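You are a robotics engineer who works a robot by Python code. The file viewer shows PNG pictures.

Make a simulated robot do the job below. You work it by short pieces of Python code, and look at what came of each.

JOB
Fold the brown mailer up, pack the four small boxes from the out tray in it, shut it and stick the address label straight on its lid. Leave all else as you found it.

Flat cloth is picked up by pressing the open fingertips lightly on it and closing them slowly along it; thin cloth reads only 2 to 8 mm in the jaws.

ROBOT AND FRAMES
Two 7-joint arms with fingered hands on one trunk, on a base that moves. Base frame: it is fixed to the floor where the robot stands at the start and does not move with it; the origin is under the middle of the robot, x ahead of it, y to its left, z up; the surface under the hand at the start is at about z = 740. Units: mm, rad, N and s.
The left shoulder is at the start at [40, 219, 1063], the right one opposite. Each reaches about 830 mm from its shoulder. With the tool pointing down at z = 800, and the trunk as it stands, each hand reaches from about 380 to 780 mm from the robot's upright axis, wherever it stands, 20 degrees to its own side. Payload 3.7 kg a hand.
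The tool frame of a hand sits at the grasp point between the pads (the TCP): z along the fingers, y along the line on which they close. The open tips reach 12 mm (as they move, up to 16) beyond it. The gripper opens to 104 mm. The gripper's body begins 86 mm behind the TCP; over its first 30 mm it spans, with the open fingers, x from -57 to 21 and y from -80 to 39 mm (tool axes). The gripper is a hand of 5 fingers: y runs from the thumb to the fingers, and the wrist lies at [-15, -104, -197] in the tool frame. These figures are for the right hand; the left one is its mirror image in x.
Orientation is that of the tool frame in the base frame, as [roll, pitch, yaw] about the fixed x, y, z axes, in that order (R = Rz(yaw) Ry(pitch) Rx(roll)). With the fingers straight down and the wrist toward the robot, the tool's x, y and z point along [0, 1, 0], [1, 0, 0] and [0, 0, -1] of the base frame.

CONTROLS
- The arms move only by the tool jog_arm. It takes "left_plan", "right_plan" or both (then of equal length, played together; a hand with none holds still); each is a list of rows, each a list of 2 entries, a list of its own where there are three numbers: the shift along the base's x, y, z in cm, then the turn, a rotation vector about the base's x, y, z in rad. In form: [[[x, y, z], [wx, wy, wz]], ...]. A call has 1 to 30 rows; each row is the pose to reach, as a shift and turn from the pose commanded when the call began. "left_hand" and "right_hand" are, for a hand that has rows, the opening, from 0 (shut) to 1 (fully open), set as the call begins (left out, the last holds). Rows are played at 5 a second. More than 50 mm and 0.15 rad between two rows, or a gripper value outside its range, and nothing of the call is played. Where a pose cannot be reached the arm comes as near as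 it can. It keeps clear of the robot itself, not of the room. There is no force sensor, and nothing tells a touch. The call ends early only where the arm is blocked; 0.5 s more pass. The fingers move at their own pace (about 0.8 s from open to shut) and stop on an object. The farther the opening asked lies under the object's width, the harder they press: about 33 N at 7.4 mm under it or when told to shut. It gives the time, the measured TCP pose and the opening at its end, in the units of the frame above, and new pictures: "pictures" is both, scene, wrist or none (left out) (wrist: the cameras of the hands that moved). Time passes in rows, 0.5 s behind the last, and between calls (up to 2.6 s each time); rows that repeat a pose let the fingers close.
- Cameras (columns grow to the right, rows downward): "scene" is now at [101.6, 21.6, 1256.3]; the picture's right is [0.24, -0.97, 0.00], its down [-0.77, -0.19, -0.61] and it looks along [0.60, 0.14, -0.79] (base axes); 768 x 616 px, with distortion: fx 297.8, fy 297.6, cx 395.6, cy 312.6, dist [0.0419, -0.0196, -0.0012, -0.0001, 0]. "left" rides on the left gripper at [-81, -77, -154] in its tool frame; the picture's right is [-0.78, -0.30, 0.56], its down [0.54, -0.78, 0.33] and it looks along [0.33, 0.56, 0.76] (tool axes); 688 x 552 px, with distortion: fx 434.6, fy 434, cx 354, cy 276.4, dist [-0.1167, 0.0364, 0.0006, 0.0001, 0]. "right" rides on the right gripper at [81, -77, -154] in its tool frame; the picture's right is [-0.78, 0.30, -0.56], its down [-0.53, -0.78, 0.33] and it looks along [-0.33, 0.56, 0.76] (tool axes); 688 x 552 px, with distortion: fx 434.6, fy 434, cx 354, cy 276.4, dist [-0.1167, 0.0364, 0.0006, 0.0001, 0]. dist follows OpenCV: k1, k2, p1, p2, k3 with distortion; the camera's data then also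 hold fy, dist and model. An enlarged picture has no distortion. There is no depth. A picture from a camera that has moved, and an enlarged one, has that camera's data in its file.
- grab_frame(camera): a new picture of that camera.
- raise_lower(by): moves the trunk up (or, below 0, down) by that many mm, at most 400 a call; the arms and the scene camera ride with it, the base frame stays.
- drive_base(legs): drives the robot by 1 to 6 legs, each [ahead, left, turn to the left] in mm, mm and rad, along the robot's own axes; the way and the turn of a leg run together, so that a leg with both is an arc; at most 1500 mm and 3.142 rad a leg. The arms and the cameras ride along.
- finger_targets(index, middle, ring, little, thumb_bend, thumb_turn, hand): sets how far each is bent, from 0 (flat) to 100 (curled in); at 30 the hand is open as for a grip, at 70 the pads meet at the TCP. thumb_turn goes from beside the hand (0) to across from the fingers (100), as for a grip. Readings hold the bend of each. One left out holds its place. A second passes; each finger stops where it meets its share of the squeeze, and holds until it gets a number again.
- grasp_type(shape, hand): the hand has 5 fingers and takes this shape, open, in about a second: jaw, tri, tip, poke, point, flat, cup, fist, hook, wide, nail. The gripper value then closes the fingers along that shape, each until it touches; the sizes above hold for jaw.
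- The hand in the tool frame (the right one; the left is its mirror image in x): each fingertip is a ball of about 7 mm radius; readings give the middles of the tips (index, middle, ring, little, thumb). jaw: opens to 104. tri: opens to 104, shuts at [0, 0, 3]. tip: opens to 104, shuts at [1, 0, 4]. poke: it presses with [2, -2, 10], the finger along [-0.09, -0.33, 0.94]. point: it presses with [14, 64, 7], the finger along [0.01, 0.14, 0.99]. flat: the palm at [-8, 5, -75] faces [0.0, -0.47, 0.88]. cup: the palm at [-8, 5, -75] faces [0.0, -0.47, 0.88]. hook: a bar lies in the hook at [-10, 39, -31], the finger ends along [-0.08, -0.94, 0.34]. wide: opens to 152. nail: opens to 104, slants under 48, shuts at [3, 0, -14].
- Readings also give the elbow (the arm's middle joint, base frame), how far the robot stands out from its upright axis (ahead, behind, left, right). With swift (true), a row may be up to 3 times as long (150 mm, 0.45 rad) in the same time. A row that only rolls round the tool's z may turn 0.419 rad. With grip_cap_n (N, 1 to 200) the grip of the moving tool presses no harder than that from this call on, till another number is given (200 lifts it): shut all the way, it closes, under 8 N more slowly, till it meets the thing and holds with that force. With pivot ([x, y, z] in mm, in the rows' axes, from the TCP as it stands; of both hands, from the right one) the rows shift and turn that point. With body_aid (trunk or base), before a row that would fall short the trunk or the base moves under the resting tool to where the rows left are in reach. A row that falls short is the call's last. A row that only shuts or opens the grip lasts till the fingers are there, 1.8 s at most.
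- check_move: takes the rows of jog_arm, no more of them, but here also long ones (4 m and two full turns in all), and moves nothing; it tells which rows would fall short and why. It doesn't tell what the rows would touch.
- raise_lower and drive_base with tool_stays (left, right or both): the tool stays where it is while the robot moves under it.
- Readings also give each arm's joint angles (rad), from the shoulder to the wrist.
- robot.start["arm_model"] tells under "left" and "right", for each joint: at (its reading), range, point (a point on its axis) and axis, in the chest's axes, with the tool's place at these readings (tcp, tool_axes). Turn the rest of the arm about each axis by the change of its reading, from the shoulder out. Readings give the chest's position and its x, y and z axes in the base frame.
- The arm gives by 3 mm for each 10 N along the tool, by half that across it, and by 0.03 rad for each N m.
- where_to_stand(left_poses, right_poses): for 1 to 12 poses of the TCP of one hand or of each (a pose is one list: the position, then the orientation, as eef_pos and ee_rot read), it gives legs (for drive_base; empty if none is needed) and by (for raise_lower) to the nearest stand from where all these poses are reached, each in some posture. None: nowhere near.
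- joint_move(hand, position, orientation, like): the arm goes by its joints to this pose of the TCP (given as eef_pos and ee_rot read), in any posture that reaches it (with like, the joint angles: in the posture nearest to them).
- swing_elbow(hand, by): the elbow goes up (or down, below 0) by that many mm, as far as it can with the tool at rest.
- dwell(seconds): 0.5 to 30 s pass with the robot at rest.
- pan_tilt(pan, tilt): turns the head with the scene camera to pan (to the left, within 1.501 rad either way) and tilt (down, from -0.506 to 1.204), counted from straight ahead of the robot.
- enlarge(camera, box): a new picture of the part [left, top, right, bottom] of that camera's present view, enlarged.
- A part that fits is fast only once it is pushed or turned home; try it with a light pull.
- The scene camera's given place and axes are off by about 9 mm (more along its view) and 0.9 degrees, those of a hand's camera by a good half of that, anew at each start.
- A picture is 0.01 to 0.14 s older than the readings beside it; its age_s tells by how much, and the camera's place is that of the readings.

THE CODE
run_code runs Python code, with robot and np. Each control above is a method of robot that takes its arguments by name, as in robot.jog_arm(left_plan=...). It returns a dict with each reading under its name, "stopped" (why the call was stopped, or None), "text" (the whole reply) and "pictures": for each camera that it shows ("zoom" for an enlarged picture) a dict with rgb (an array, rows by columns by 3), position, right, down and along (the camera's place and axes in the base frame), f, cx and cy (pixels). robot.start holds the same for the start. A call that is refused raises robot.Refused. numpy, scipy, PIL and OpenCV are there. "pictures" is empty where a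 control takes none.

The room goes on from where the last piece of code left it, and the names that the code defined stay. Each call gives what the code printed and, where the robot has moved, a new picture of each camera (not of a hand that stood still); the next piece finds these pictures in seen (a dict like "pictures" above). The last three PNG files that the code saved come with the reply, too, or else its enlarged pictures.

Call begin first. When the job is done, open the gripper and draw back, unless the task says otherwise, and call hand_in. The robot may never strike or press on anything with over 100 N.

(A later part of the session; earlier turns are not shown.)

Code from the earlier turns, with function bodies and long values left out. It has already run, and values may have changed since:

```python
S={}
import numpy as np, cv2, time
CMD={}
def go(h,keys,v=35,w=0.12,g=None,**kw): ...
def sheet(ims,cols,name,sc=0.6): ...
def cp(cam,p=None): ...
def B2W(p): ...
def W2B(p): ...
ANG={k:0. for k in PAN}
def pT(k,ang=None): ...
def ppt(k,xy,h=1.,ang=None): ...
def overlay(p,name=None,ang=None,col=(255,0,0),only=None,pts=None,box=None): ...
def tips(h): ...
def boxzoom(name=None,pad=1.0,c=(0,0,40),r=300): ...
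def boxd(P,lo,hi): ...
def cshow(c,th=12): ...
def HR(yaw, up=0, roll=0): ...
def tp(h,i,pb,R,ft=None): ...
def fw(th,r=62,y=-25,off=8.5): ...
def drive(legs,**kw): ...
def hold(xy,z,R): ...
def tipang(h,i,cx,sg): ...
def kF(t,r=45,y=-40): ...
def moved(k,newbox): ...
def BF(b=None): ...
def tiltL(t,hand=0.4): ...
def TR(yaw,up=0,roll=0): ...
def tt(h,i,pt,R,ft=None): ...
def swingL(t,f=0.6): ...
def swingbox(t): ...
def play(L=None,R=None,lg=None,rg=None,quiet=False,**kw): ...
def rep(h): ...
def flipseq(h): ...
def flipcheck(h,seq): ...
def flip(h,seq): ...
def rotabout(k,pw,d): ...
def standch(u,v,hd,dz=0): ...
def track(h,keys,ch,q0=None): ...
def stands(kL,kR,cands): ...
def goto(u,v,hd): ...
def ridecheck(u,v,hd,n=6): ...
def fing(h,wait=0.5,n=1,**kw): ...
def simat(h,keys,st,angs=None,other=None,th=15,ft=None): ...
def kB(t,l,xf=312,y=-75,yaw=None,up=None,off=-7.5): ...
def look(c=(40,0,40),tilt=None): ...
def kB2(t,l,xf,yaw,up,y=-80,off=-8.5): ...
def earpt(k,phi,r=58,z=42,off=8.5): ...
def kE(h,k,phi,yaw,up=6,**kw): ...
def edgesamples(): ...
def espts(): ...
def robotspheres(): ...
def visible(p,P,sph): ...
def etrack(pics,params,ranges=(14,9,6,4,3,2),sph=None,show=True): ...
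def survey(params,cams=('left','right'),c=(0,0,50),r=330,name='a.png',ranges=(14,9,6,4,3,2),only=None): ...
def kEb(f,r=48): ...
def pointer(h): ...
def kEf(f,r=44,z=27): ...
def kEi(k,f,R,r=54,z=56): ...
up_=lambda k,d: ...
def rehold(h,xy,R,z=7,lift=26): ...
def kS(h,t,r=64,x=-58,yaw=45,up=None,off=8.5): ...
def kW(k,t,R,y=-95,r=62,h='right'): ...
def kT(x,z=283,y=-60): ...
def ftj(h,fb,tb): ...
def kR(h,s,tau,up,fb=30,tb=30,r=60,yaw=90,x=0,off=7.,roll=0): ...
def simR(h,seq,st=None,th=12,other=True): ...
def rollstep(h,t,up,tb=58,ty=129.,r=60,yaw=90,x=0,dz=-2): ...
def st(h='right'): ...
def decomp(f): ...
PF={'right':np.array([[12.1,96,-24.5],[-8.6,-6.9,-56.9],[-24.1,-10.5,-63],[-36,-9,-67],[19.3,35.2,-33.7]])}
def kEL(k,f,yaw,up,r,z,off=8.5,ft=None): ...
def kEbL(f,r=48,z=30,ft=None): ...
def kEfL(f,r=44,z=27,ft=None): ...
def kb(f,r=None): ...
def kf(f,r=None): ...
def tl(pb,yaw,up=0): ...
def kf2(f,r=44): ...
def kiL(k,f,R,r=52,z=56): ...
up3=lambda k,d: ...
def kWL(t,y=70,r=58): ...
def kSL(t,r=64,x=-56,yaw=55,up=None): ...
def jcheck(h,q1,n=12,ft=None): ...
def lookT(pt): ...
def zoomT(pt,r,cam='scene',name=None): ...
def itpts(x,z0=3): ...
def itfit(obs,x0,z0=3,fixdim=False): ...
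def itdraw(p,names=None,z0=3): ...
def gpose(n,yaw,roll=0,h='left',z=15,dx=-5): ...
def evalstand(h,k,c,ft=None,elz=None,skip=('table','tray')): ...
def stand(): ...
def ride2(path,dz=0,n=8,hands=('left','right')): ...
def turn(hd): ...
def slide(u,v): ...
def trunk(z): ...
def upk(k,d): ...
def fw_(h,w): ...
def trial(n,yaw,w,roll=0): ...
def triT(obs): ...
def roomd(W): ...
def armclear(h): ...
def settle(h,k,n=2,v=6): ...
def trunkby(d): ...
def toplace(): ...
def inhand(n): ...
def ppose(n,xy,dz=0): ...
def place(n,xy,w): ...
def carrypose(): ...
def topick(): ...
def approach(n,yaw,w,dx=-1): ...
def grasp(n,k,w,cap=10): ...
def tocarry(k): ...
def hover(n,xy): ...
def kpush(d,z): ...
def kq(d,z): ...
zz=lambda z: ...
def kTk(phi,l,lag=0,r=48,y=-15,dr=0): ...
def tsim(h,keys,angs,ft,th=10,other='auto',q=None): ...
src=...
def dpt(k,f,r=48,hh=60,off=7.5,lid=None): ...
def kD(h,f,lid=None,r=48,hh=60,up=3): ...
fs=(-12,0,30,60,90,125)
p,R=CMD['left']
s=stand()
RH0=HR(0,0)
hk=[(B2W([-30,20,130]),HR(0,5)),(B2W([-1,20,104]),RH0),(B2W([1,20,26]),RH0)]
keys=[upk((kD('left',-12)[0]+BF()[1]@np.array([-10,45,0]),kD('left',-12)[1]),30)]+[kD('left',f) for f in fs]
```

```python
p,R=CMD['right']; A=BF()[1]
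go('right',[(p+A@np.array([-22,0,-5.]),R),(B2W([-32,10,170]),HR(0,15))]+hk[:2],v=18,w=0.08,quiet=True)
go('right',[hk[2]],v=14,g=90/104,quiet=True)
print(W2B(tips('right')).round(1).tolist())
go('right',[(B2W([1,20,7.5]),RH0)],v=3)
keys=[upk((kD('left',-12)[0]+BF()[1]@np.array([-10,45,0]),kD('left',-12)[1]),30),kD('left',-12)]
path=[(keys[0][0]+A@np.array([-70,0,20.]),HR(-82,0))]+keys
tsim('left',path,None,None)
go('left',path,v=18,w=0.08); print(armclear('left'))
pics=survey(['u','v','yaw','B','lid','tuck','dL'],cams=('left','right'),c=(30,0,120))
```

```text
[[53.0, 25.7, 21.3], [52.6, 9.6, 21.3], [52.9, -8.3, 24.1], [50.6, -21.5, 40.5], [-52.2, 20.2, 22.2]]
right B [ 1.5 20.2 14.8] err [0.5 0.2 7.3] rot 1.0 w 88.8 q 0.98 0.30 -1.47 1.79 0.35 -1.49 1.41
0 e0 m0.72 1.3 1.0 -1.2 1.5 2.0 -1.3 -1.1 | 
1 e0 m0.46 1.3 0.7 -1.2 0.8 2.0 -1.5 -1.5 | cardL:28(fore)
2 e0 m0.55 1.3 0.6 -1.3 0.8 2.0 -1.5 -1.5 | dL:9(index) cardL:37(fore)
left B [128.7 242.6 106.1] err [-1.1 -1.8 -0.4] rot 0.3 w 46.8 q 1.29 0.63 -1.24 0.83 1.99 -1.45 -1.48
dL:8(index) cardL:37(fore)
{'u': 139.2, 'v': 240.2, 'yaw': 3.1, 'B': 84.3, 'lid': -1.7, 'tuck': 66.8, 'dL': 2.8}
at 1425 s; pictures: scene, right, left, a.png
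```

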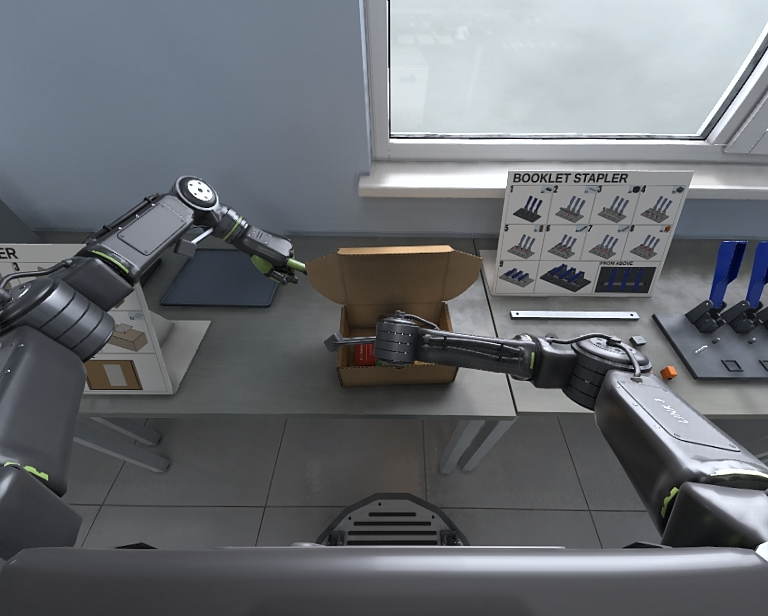

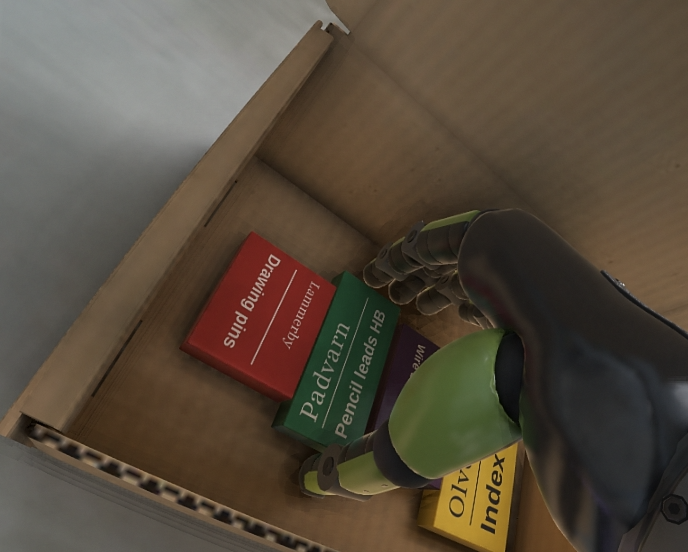

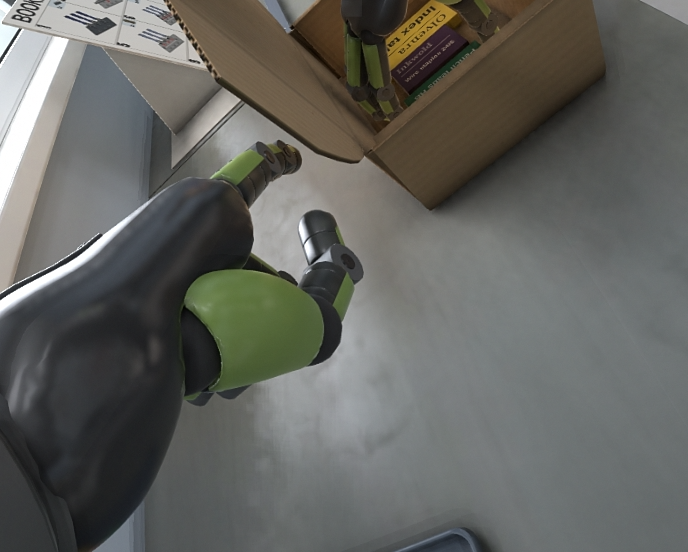

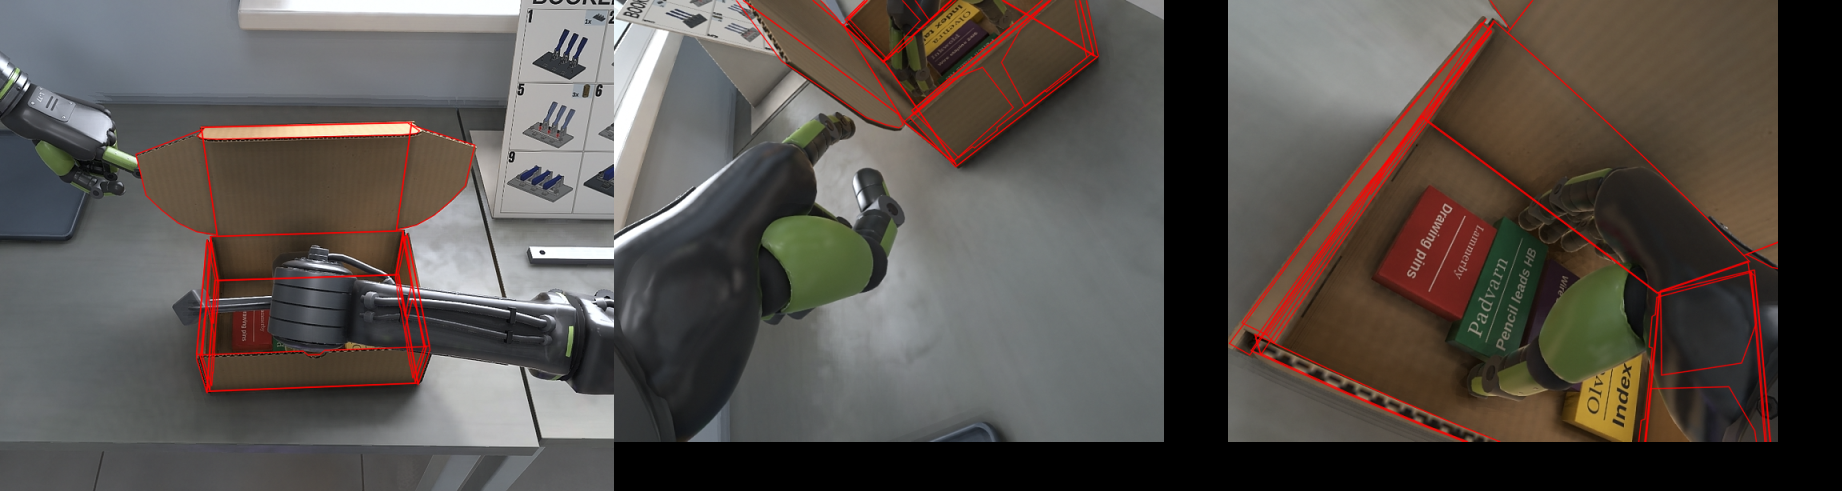

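```python
ANG['dL']=0
go('left',[kD('left',f,lid=-1.5+l) for f,l in ((0,0),(10,3),(20,6),(30,9),(40,11),(50,12))],v=5)
ANG.update(dL=45,lid=8,B=87)
pics=survey(['u','v','yaw','B','lid','tuck','dL'],cams=('left','right'),c=(30,0,120),ranges=(22,14,9,6,4,3,2))
def onpanel(h,k,i=0):
    R,t=pT(k); return ((W2B(tips(h))[i]-t)@R).round(1)
print(onpanel('left','dL'))
```

```text
left B [ 58.4 239.4 107.1] err [0.1 1.3 0.8] rot 0.7 w 50.0 q 1.20 0.91 -1.25 1.38 1.98 -1.23 -1.18
{'u': 137.7, 'v': 240.0, 'yaw': 4.2, 'B': 91.3, 'lid': 13.2, 'tuck': 32.3, 'dL': 21.3}
[219.7 138.5  -9.4]
at 1429 s; pictures: scene, left, a.png
```

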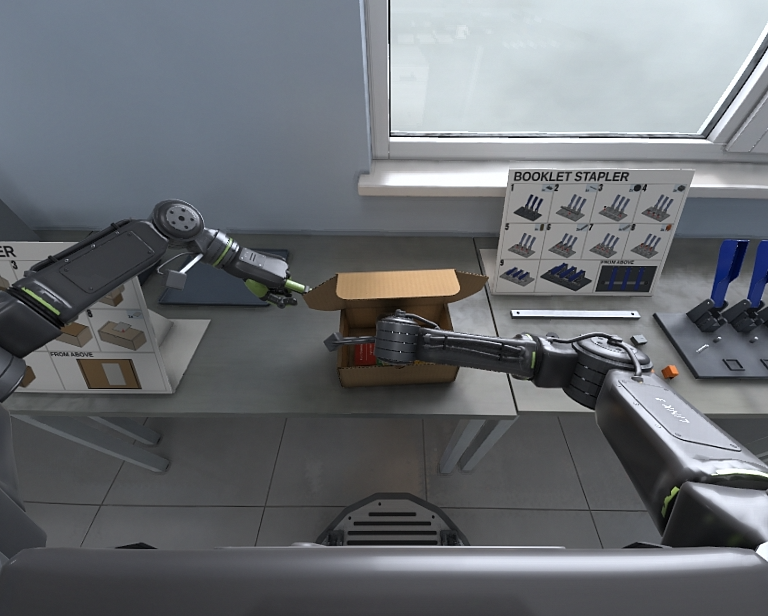

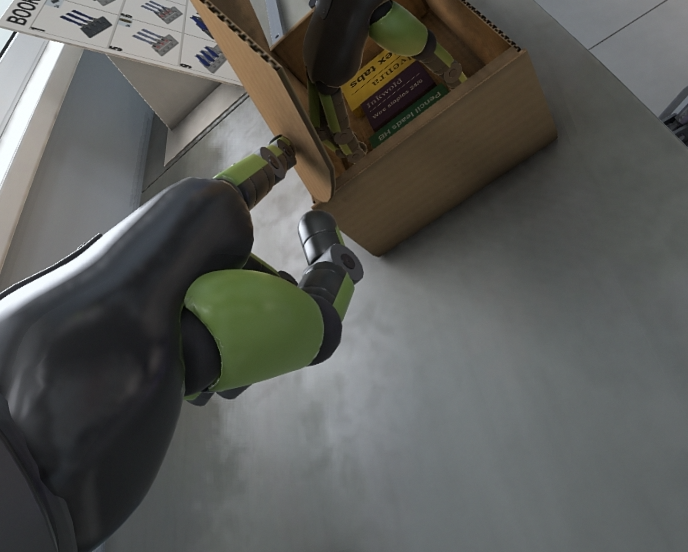

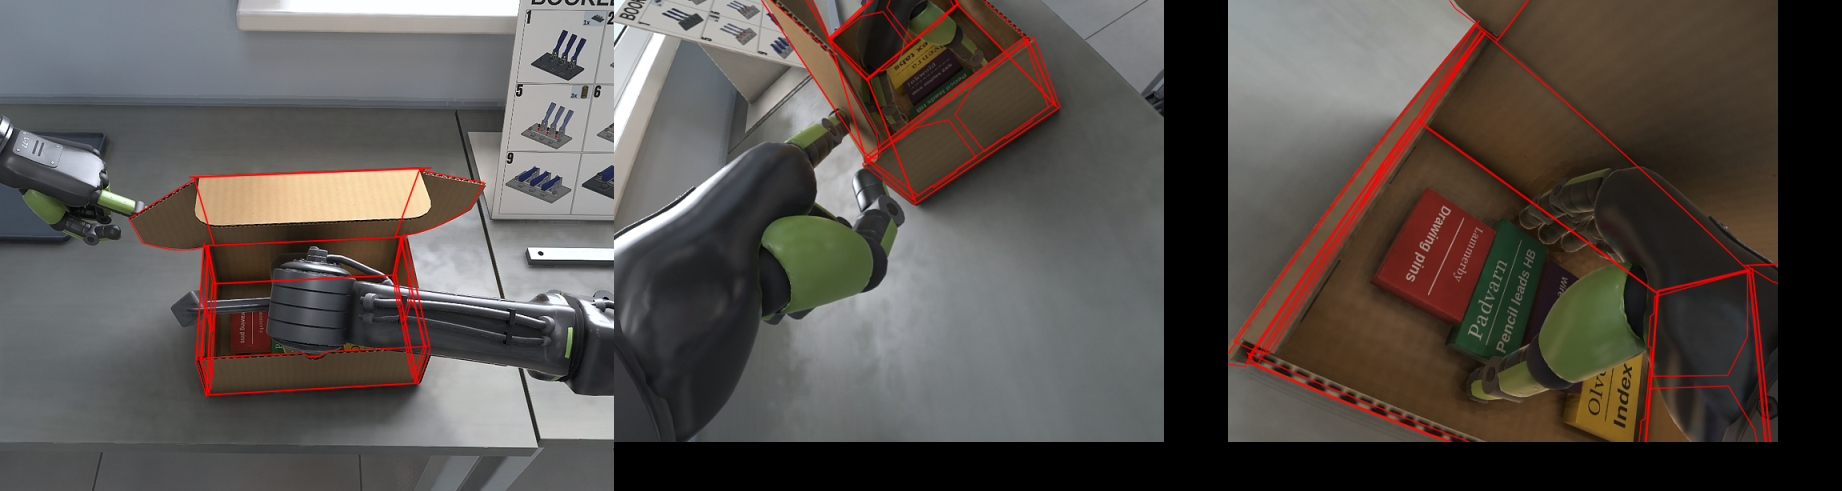

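```python
ANG['tuck']=65
go('left',[kD('left',f,lid=l,r=r,hh=hh) for f,l,r,hh in ((24,11,40,64),(30,10,47,62),(40,10,50,60),(52,9,50,60),(64,8,50,60))],v=4)
ANG.update(dL=60,lid=9)
pics=survey(['u','v','yaw','B','lid','dL'],cams=('left','right'),c=(30,0,120),ranges=(14,9,6,4,3,2))
print(onpanel('left','dL'))
```

```text
left B [ 29.5 230.7 102.2] err [-0.8 -0.   0.2] rot 0.3 w 53.8 q 1.15 1.01 -1.25 1.59 1.94 -1.13 -1.04
{'u': 136.0, 'v': 238.6, 'yaw': 4.5, 'B': 90.4, 'lid': 6.7, 'dL': 70.7}
[223.  147.1 -10.1]
at 1433 s; pictures: scene, left, a.png
```

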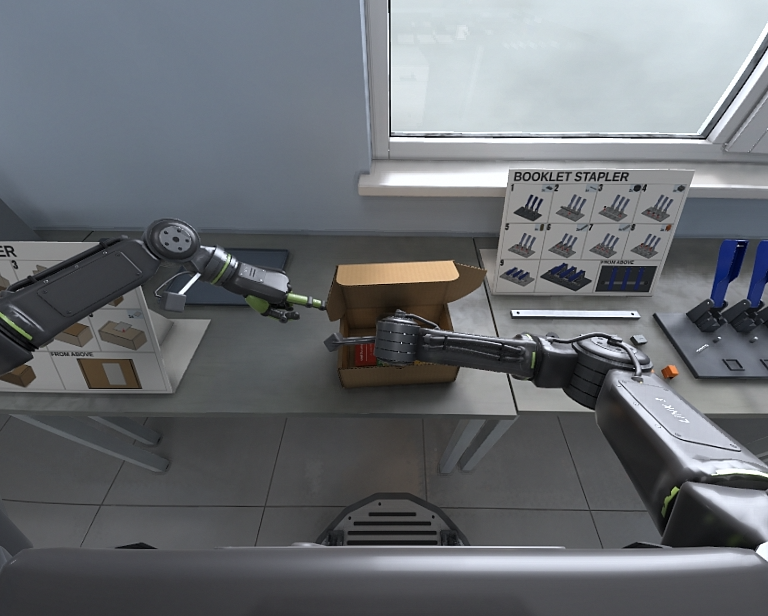

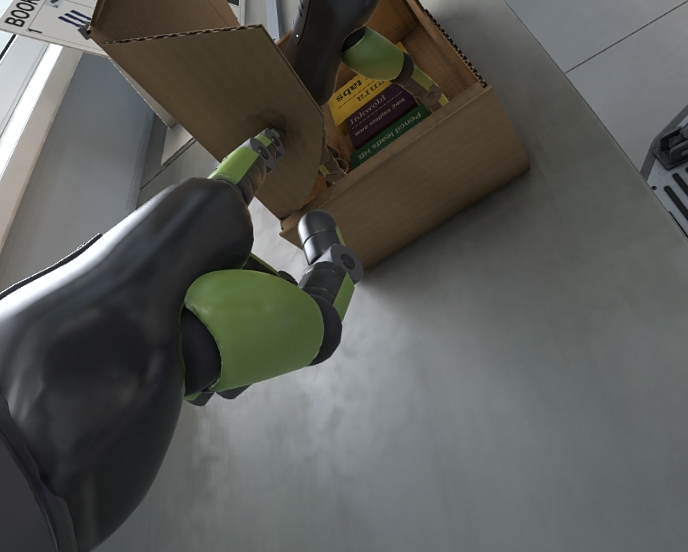

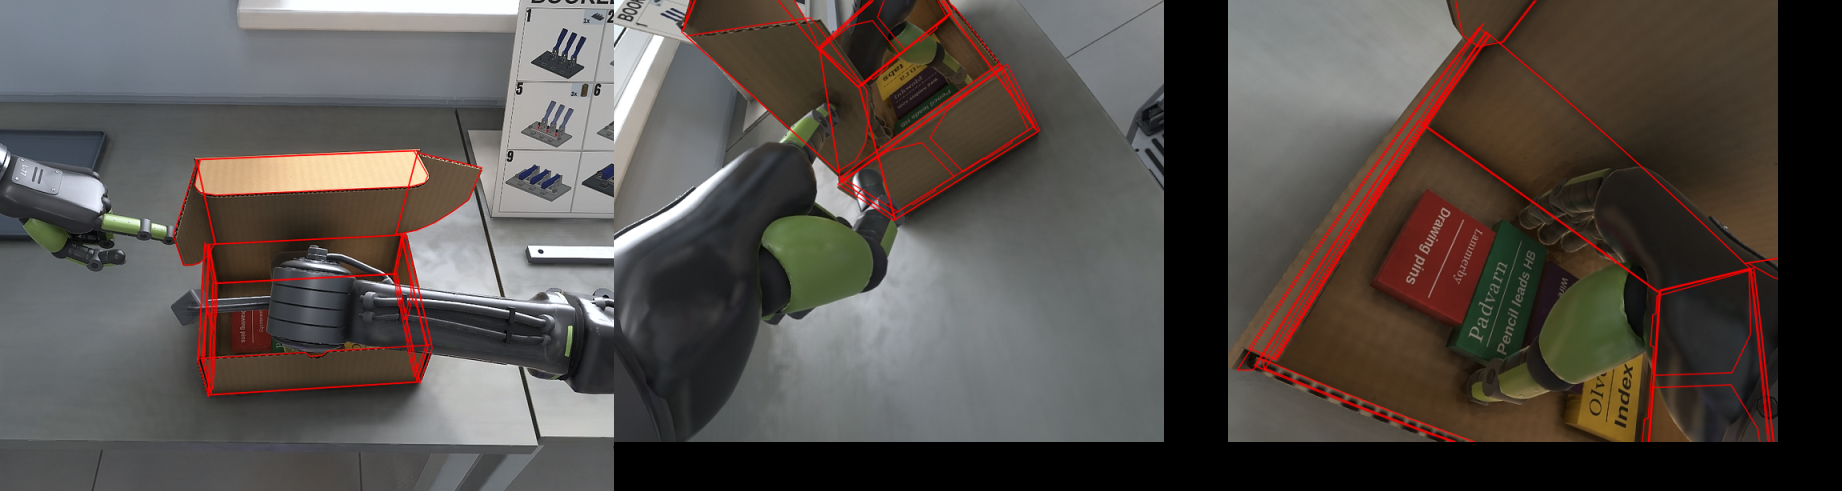

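```python
import inspect, time
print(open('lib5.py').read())
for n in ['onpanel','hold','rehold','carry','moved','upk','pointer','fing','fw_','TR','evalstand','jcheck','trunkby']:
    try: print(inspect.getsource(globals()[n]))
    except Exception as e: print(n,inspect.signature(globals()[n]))
pics=survey(['lid','dL','B'],c=(120,0,80),r=300)
```

```text
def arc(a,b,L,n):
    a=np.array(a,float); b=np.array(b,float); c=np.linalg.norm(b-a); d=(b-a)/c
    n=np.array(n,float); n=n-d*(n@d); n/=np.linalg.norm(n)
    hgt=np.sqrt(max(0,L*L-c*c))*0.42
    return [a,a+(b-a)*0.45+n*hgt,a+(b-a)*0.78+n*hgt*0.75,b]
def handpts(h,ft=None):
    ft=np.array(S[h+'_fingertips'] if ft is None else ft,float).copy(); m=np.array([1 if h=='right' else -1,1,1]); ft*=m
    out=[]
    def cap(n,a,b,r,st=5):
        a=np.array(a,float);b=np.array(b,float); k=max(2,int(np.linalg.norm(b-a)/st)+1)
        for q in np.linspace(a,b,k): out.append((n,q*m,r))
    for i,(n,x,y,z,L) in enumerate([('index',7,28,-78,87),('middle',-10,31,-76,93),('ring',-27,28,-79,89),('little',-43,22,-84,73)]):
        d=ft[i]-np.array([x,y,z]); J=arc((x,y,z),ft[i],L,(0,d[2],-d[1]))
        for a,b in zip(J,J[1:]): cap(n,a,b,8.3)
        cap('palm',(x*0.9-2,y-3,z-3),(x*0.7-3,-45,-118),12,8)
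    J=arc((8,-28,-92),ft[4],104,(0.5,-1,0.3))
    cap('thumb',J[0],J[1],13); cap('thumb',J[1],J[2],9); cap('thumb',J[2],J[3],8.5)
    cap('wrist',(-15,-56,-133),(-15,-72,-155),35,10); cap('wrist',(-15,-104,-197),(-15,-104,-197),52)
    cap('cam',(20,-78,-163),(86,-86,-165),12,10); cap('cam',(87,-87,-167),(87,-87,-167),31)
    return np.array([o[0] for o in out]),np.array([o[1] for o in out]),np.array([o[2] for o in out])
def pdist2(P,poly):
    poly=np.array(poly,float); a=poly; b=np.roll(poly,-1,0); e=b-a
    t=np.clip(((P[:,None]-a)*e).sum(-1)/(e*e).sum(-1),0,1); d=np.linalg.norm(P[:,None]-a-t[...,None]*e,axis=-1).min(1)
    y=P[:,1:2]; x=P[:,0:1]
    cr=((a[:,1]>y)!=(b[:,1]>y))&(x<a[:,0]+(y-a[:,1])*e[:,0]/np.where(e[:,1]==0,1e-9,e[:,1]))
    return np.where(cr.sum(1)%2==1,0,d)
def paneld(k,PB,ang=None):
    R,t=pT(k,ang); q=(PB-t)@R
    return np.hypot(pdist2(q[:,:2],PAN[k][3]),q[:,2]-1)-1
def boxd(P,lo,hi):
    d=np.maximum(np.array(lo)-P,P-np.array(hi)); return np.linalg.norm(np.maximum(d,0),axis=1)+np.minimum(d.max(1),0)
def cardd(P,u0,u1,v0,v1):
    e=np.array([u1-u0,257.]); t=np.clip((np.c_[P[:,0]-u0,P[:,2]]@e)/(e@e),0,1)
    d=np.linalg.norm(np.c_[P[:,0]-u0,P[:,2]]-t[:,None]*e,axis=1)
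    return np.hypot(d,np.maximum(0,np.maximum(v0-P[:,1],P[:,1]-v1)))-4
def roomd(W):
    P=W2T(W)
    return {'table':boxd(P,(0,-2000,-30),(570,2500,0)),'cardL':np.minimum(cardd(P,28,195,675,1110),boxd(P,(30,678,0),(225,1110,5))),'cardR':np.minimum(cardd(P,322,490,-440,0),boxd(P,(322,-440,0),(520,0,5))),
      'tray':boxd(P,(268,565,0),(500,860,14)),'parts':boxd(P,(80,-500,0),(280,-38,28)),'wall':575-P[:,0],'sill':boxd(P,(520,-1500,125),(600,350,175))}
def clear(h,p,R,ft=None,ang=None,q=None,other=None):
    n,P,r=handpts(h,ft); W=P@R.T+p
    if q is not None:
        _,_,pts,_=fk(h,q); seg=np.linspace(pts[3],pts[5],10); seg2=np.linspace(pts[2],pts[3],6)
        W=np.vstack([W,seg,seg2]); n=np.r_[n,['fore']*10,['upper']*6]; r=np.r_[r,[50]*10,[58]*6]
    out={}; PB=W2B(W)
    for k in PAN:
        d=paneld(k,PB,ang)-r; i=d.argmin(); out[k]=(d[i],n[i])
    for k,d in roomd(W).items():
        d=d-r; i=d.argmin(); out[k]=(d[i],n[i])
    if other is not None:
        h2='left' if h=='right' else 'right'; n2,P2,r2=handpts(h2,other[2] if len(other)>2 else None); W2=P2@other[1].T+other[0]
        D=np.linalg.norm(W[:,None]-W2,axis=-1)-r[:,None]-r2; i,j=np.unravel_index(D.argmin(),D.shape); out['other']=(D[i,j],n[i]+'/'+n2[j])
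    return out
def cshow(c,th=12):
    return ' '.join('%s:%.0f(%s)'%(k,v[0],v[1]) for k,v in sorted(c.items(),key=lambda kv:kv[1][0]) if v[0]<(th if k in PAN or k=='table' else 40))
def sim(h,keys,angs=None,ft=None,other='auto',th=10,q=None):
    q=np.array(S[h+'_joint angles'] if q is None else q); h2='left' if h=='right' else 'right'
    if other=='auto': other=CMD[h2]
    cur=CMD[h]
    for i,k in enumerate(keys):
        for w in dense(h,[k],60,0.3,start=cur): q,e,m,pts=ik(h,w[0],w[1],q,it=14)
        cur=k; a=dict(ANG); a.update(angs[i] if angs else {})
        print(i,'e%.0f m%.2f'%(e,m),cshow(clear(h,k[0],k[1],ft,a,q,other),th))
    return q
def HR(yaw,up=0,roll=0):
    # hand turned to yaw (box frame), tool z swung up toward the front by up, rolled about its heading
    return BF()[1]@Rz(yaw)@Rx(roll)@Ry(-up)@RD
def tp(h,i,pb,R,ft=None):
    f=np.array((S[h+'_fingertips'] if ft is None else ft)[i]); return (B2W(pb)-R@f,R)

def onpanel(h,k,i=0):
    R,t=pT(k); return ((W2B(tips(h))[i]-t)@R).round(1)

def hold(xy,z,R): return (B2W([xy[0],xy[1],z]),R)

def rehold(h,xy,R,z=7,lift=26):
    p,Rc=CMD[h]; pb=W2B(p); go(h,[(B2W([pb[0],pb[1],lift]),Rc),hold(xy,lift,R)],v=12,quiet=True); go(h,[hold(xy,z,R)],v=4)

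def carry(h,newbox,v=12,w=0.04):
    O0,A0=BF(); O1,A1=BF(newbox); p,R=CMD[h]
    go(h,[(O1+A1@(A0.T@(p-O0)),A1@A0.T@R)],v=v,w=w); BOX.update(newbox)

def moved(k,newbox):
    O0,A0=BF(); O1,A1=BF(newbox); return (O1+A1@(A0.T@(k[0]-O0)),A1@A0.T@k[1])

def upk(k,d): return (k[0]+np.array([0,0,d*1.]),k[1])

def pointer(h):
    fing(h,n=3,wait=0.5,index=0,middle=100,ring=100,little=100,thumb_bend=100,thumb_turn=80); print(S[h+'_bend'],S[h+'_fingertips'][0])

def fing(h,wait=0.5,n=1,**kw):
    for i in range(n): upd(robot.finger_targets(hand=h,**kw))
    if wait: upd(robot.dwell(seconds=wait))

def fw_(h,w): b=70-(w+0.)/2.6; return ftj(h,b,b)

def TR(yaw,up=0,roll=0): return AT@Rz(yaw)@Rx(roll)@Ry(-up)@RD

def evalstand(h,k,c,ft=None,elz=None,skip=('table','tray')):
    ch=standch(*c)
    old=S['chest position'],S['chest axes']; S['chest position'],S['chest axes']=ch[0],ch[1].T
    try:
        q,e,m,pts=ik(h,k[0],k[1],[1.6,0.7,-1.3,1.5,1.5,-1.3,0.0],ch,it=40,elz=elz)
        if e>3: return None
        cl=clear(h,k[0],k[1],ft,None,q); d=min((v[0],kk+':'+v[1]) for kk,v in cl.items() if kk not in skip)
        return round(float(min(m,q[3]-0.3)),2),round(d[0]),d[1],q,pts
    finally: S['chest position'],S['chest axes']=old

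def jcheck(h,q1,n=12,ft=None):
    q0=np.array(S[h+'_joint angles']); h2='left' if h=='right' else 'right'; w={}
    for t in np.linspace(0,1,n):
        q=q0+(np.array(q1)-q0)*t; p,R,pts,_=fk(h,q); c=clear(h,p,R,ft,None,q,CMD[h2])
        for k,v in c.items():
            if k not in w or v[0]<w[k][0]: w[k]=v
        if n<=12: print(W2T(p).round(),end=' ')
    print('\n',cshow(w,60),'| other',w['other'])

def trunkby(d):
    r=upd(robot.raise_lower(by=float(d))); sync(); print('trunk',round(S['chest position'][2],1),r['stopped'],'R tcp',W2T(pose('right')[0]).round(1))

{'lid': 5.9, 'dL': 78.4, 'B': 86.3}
at 1434 s; pictures: a.png
```

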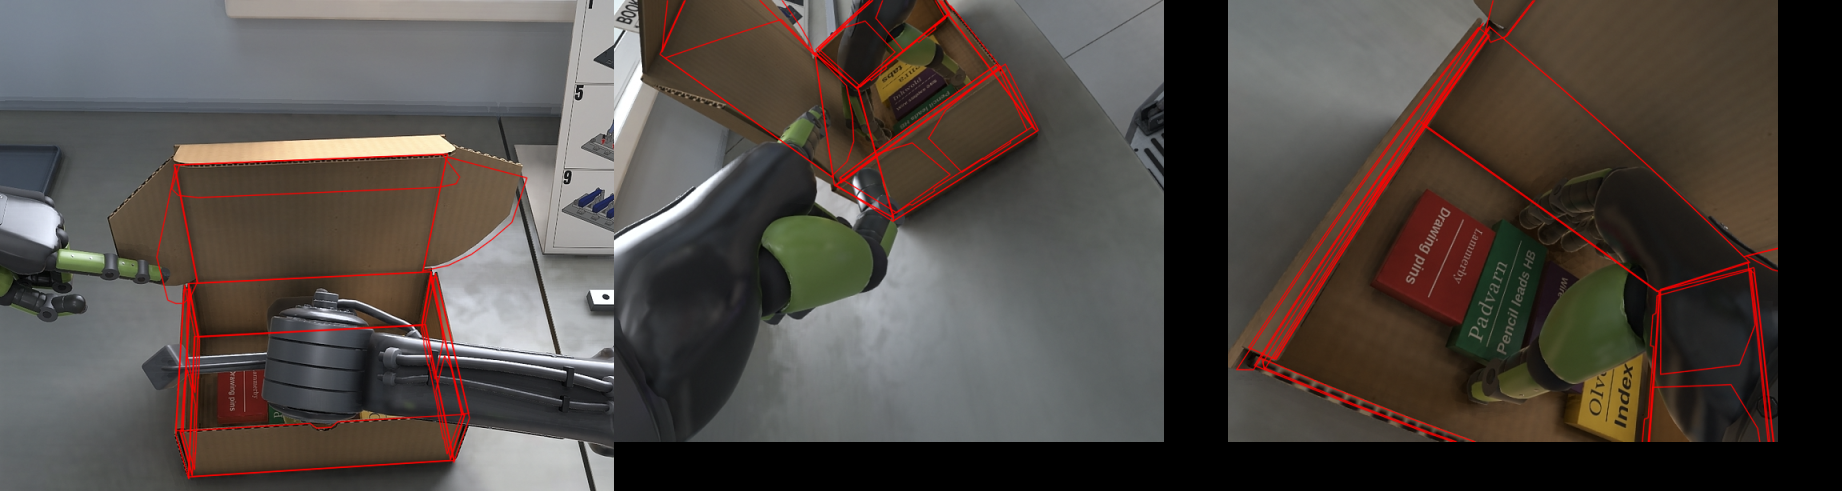

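```python
ANG.update(lid=0,dL=25,B=88)
p=boxzoom(c=(60,110,130),r=170); pl=cp('left')
print(W2B(tips('left')).round(1), onpanel('left','dL'))
sheet([p['rgb'],pl['rgb'],overlay(p),overlay(pl)],2,'a.png')
```

```text
[[ 32.1 130.  143.1]
 [ 42.1 242.8 158.7]
 [ 57.1 245.7 164.3]
 [ 67.9 247.1 168.7]
 [ 15.9 197.1 138.3]] [216.5 148.4  35.1]
at 1434 s; pictures: a.png
```

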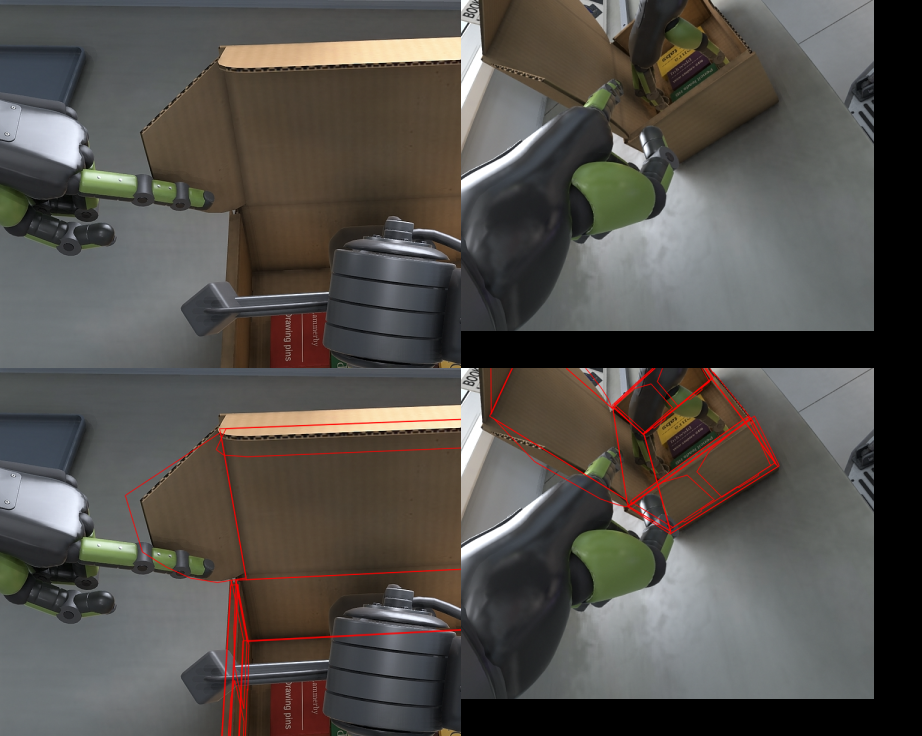

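```python
ANG.update(lid=0,dL=38,B=89)
pz=boxzoom(c=(60,40,130),r=240)
etrack([p,pz,pl,cp('right')],['lid','dL','B','u','v','yaw'])
sheet([p['rgb'],overlay(p),pl['rgb'],overlay(pl)],2,'a.png',sc=1)
print(p['rgb'].shape)
```

```text
{'lid': 2.6, 'dL': 42.6, 'B': 82.8, 'u': 135.9, 'v': 238.2, 'yaw': 4.2}
(614, 768, 3)
at 1434 s; pictures: a.png
```

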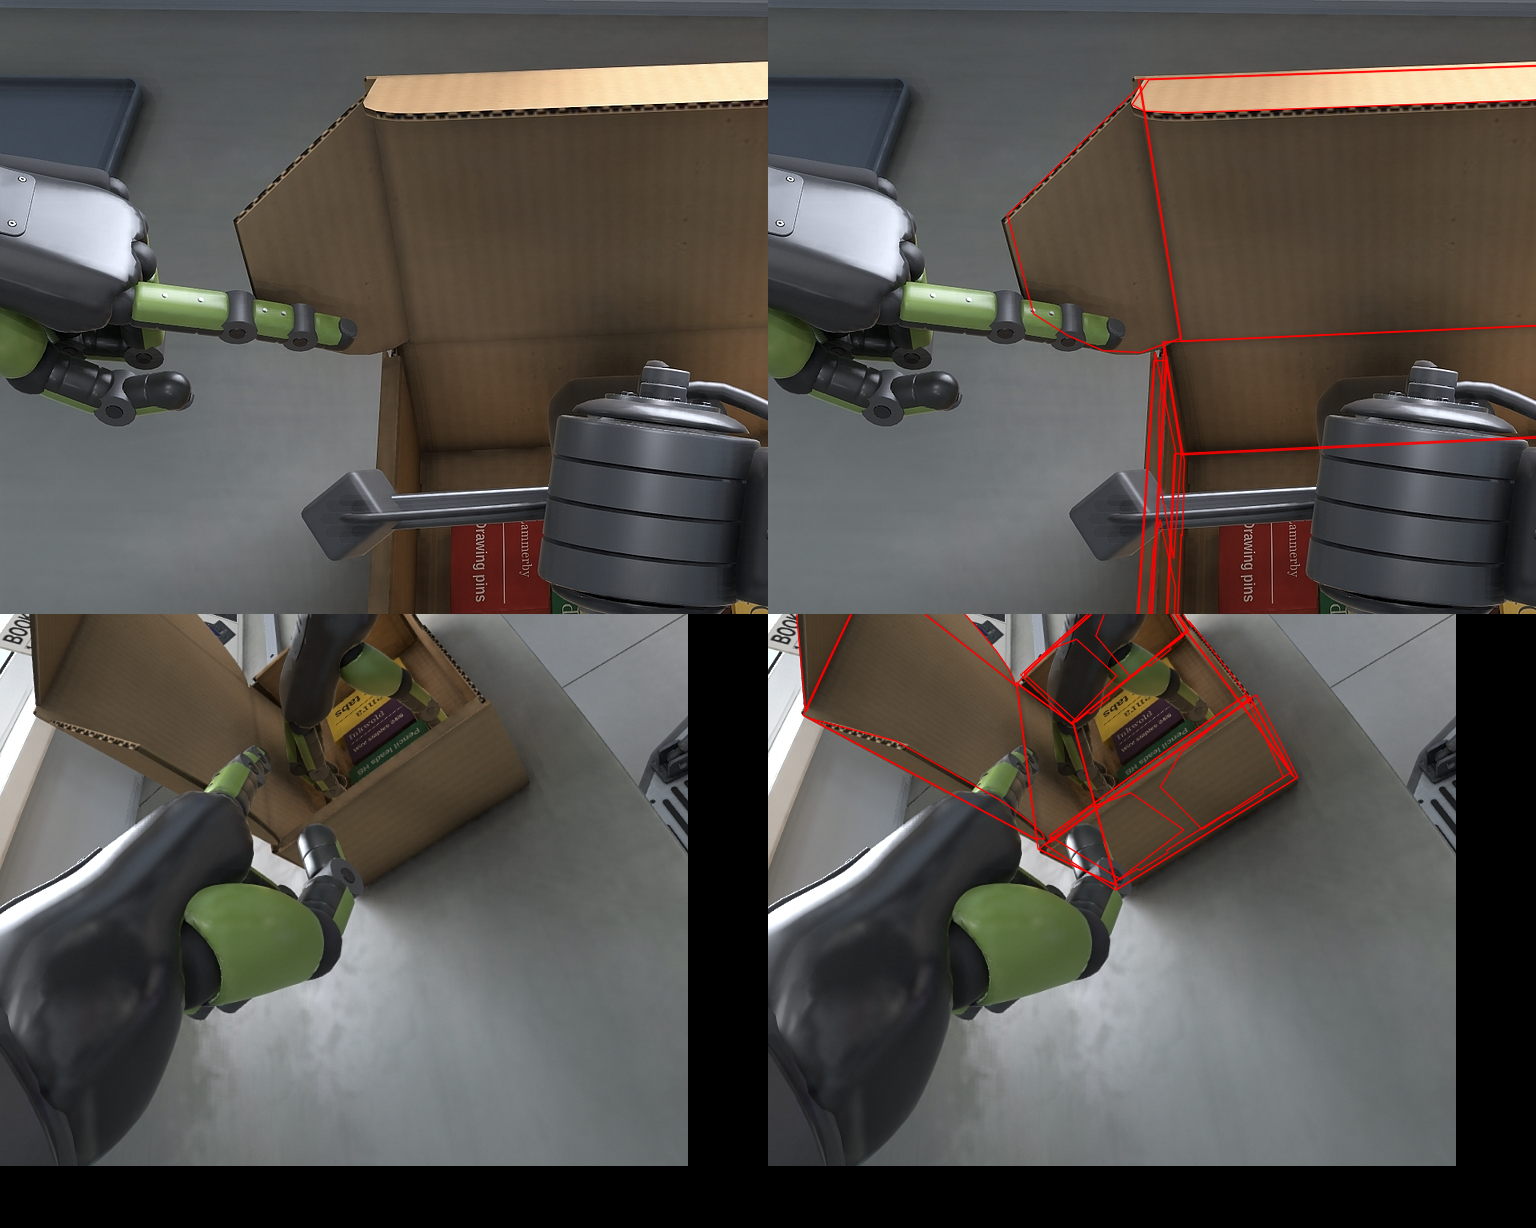

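```python
p0,R0=CMD['left']; A=BF()[1]
keys=[(p0+A@np.array([-12,4,0]),R0),(p0+A@np.array([-14,75,0]),R0)]
tsim('left',keys,None,PF['left'])
go('left',keys,v=10)
pics=survey(['lid','dL','B'],c=(60,40,130),r=240,cams=('left','right'),name=None)
sheet([overlay(pics[0]),overlay(pics[1])],2,'a.png',sc=1)
```

```text
0 e0 m0.88 1.1 1.0 -1.3 1.6 1.9 -1.1 -1.0 | 
1 e0 m0.80 1.1 1.1 -1.2 1.5 2.0 -1.2 -1.2 | cardL:17(wrist)
left B [ 16.8 307.3 102.1] err [-1.6 -0.   0.1] rot 0.2 w 46.4 q 1.11 1.15 -1.22 1.55 2.05 -1.20 -1.24
{'lid': 2.0, 'dL': 43.4, 'B': 83.2}
at 1436 s; pictures: scene, left, a.png
```

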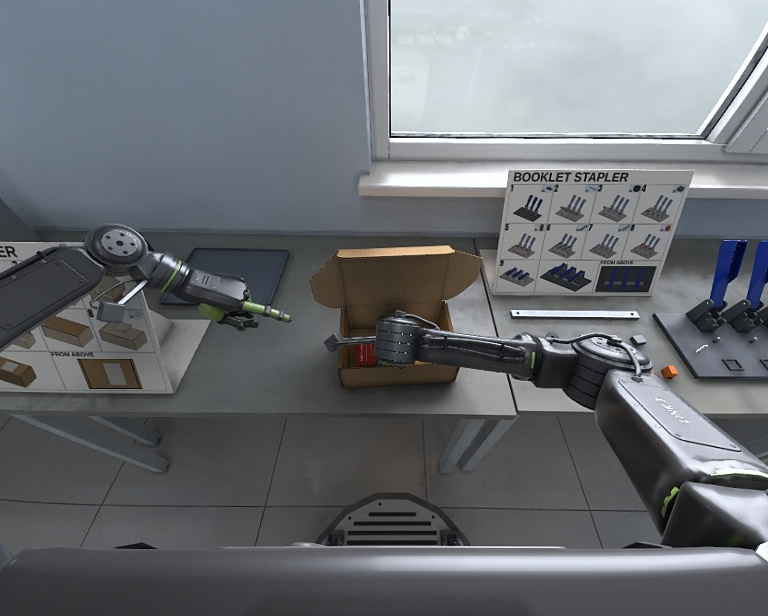

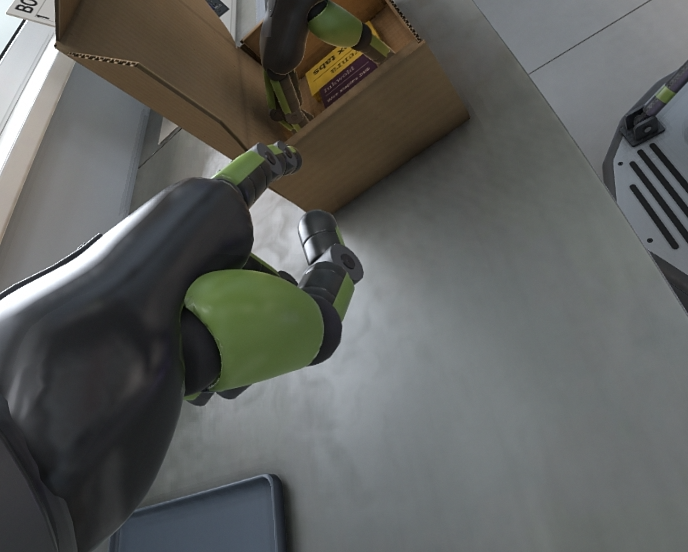

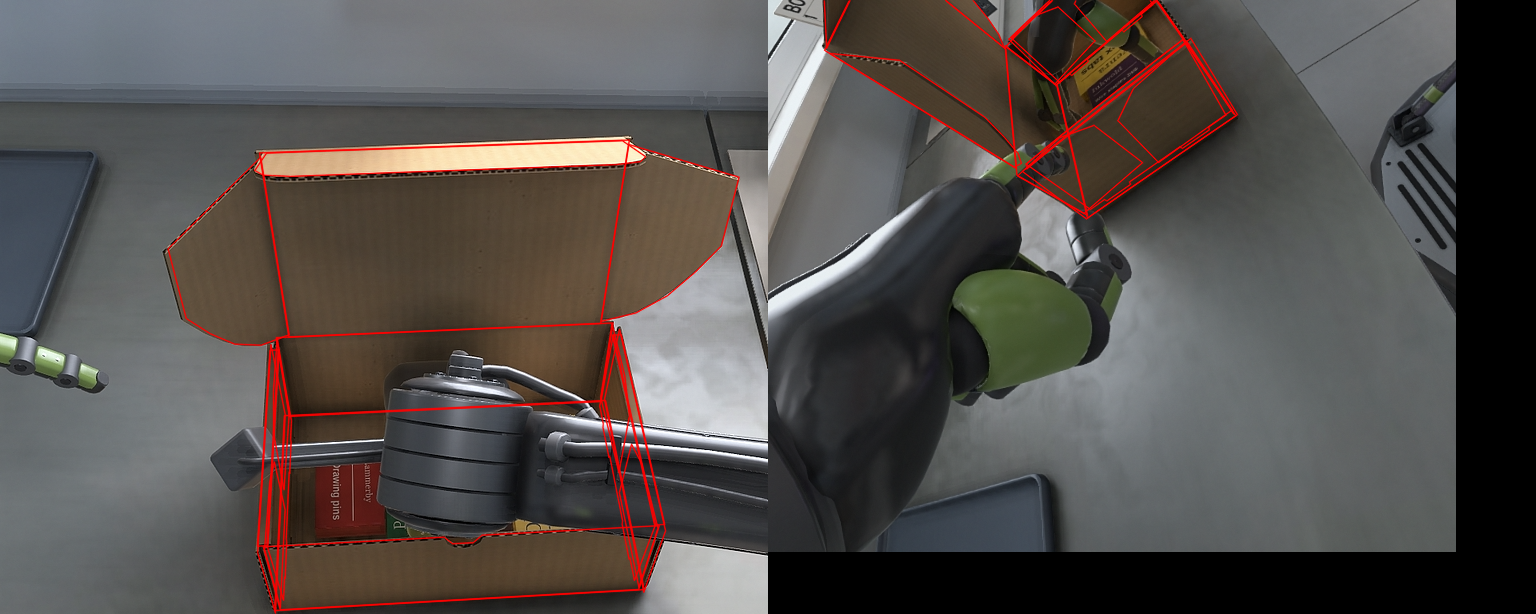

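```python
kpre=kD('left',43,r=46,hh=62); kout=(kpre[0]+A@np.array([8,35,0]),kpre[1])
kout0=(kpre[0]+A@np.array([8,55,0]),kpre[1])
keys=[kout0,kout,kD('left',36,r=46,hh=62),kpre,kD('left',55,r=46,hh=62),kD('left',66,r=47,hh=62)]
tsim('left',keys,[{},{},{},{},{'dL':55},{'dL':66}],PF['left'])
```

```text
0 e0 m0.64 1.2 0.9 -1.2 1.2 2.0 -1.4 -1.4 | cardL:6(fore)
1 e0 m0.67 1.2 0.9 -1.2 1.2 2.0 -1.3 -1.3 | cardL:17(fore)
2 e0 m0.71 1.2 0.8 -1.2 1.3 2.0 -1.3 -1.2 | dL:5(index)
3 e0 m0.74 1.2 0.9 -1.2 1.3 2.0 -1.3 -1.2 | dL:-1(index)
4 e0 m0.78 1.2 0.9 -1.2 1.4 2.0 -1.2 -1.1 | dL:-1(index)
5 e0 m0.84 1.2 0.9 -1.3 1.5 1.9 -1.2 -1.1 | dL:-1(index)
at 1436 s; pictures: none, as the robot has not moved
```

```python
R=kpre[1]
keys=[tp('left',0,[50,184,141],R,PF['left']),tp('left',0,[68,166,141],R,PF['left']),kD('left',36,r=46,hh=62)]
tsim('left',keys,None,PF['left'])
go('left',keys,v=15)
go('left',[kpre,kD('left',55,r=46,hh=62),kD('left',66,r=47,hh=62)],v=5)
def dfrom(h):
    k='dL' if h=='left' else 'dR'; sg=1 if h=='left' else -1
    R,t=pT('lid'); q=(W2B(tips(h))[0]-t)@R; dy=sg*q[1]-106; dz=q[2]-1; r=np.hypot(dy,dz)
    return np.degrees(np.arctan2(dz,dy)+np.arcsin(8.5/r)),r,q[0]-154
def dlook(h,extra=()):
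    k='dL' if h=='left' else 'dR'
    robot.dwell(seconds=0.5)
    pics=[boxzoom(c=(60,40 if h=='left' else -40,130),r=240),cp('left'),cp('right')]
    ANG[k]=dfrom(h)[0]; etrack(pics,['lid','B']+list(extra),show=False); ANG[k]=dfrom(h)[0]; etrack(pics,['lid','B',k]+list(extra),ranges=(6,4,3,2))
    print('from finger: f %.1f r %.1f hh %.1f'%dfrom(h))
    sheet([pics[0]['rgb'],overlay(pics[0]),overlay(pics[1 if h=='left' else 2])],3,'a.png',sc=0.8)
dlook('left')
```

```text
0 e0 m0.71 1.2 1.0 -1.2 1.3 2.0 -1.3 -1.3 | cardL:17(wrist)
1 e0 m0.70 1.2 0.9 -1.2 1.3 2.0 -1.3 -1.3 | cardL:27(fore)
2 e0 m0.71 1.2 0.8 -1.2 1.3 2.0 -1.3 -1.2 | dL:5(index)
left B [ 82.3 243.2 111.6] err [-1.4  0.5 -0.8] rot 0.4 w 46.4 q 1.22 0.85 -1.24 1.28 1.99 -1.28 -1.23
left B [ 54.3 227.9 114.4] err [-2.  -0.2  0.4] rot 0.2 w 51.1 q 1.19 0.95 -1.24 1.50 1.94 -1.16 -1.04
{'lid': 6.1, 'B': 83.1, 'dL': 72.3}
from finger: f 72.5 r 43.3 hh 73.1
at 1441 s; pictures: scene, left, a.png
```

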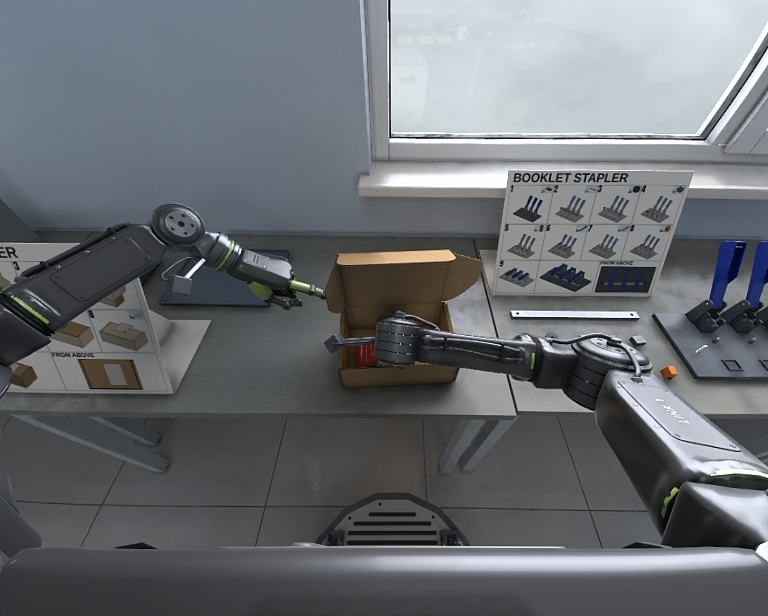

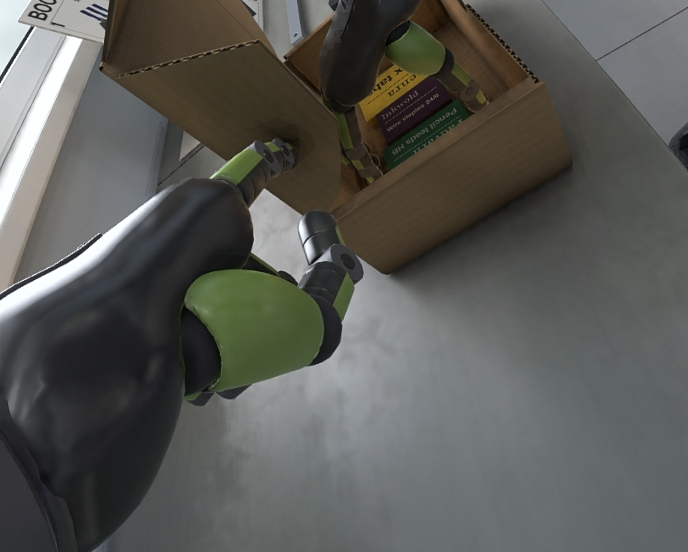

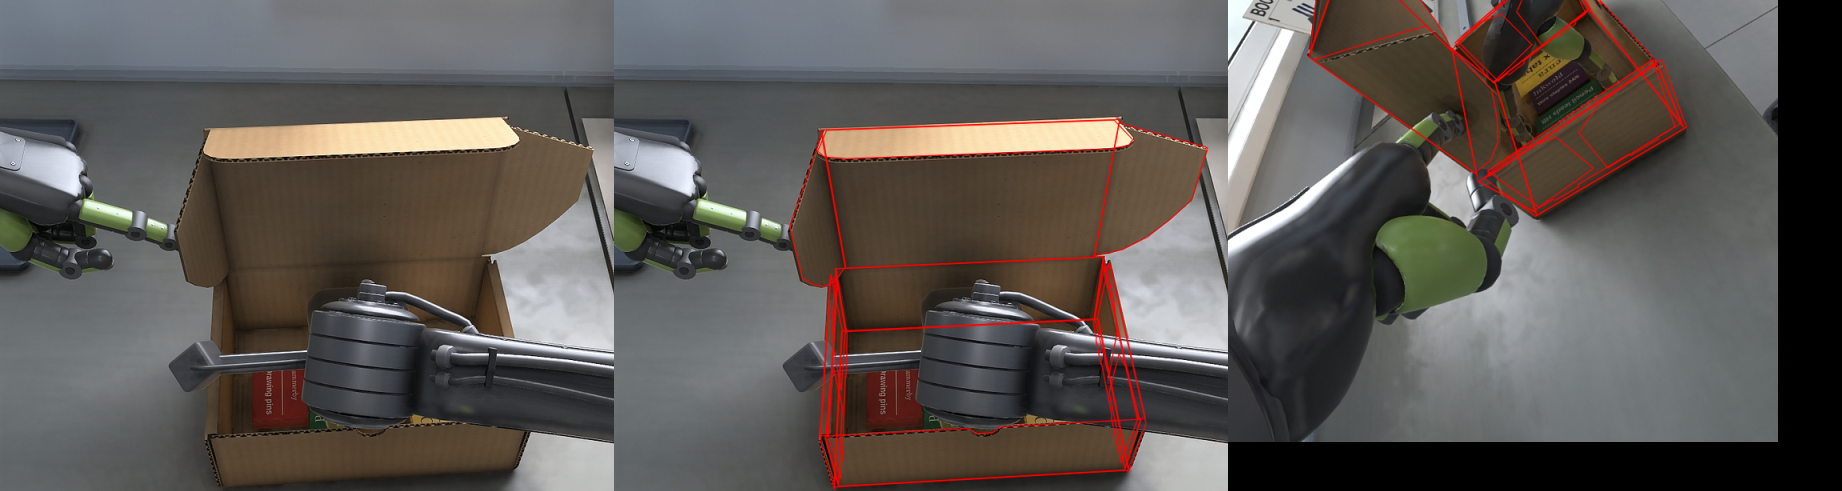

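```python
print(S['left_fingertips'][0],S['left_bend'])
keys=[kD('left',80,lid=0,r=45,hh=58),kD('left',92,lid=-3,r=45,hh=58),kD('left',102,lid=-5,r=45,hh=58)]
tsim('left',keys,[dict(dL=80,lid=0),dict(dL=92,lid=-3),dict(dL=102,lid=-5)],PF['left'])
go('left',keys,v=5)
ANG['lid']=-2
dlook('left')
```

```text
[-13.1, 102.2, -32.3] [0.0, 100.0, 100.0, 100.0, 100.0, 85.0]
0 e0 m0.93 1.2 1.0 -1.3 1.6 1.9 -1.1 -0.9 | dL:-1(index)
1 e0 m0.86 1.2 1.0 -1.3 1.7 1.8 -1.0 -0.8 | dL:-1(index)
2 e0 m0.80 1.2 1.0 -1.3 1.7 1.8 -1.0 -0.7 | dL:-1(index)
left B [ 35.4 199.6 114.1] err [-1.9  0.6 -1.1] rot 0.4 w 45.6 q 1.17 1.00 -1.28 1.72 1.77 -0.97 -0.66
{'lid': 0.7, 'B': 82.6, 'dL': 96.9}
from finger: f 99.4 r 40.7 hh 58.0
at 1444 s; pictures: scene, left, a.png
```

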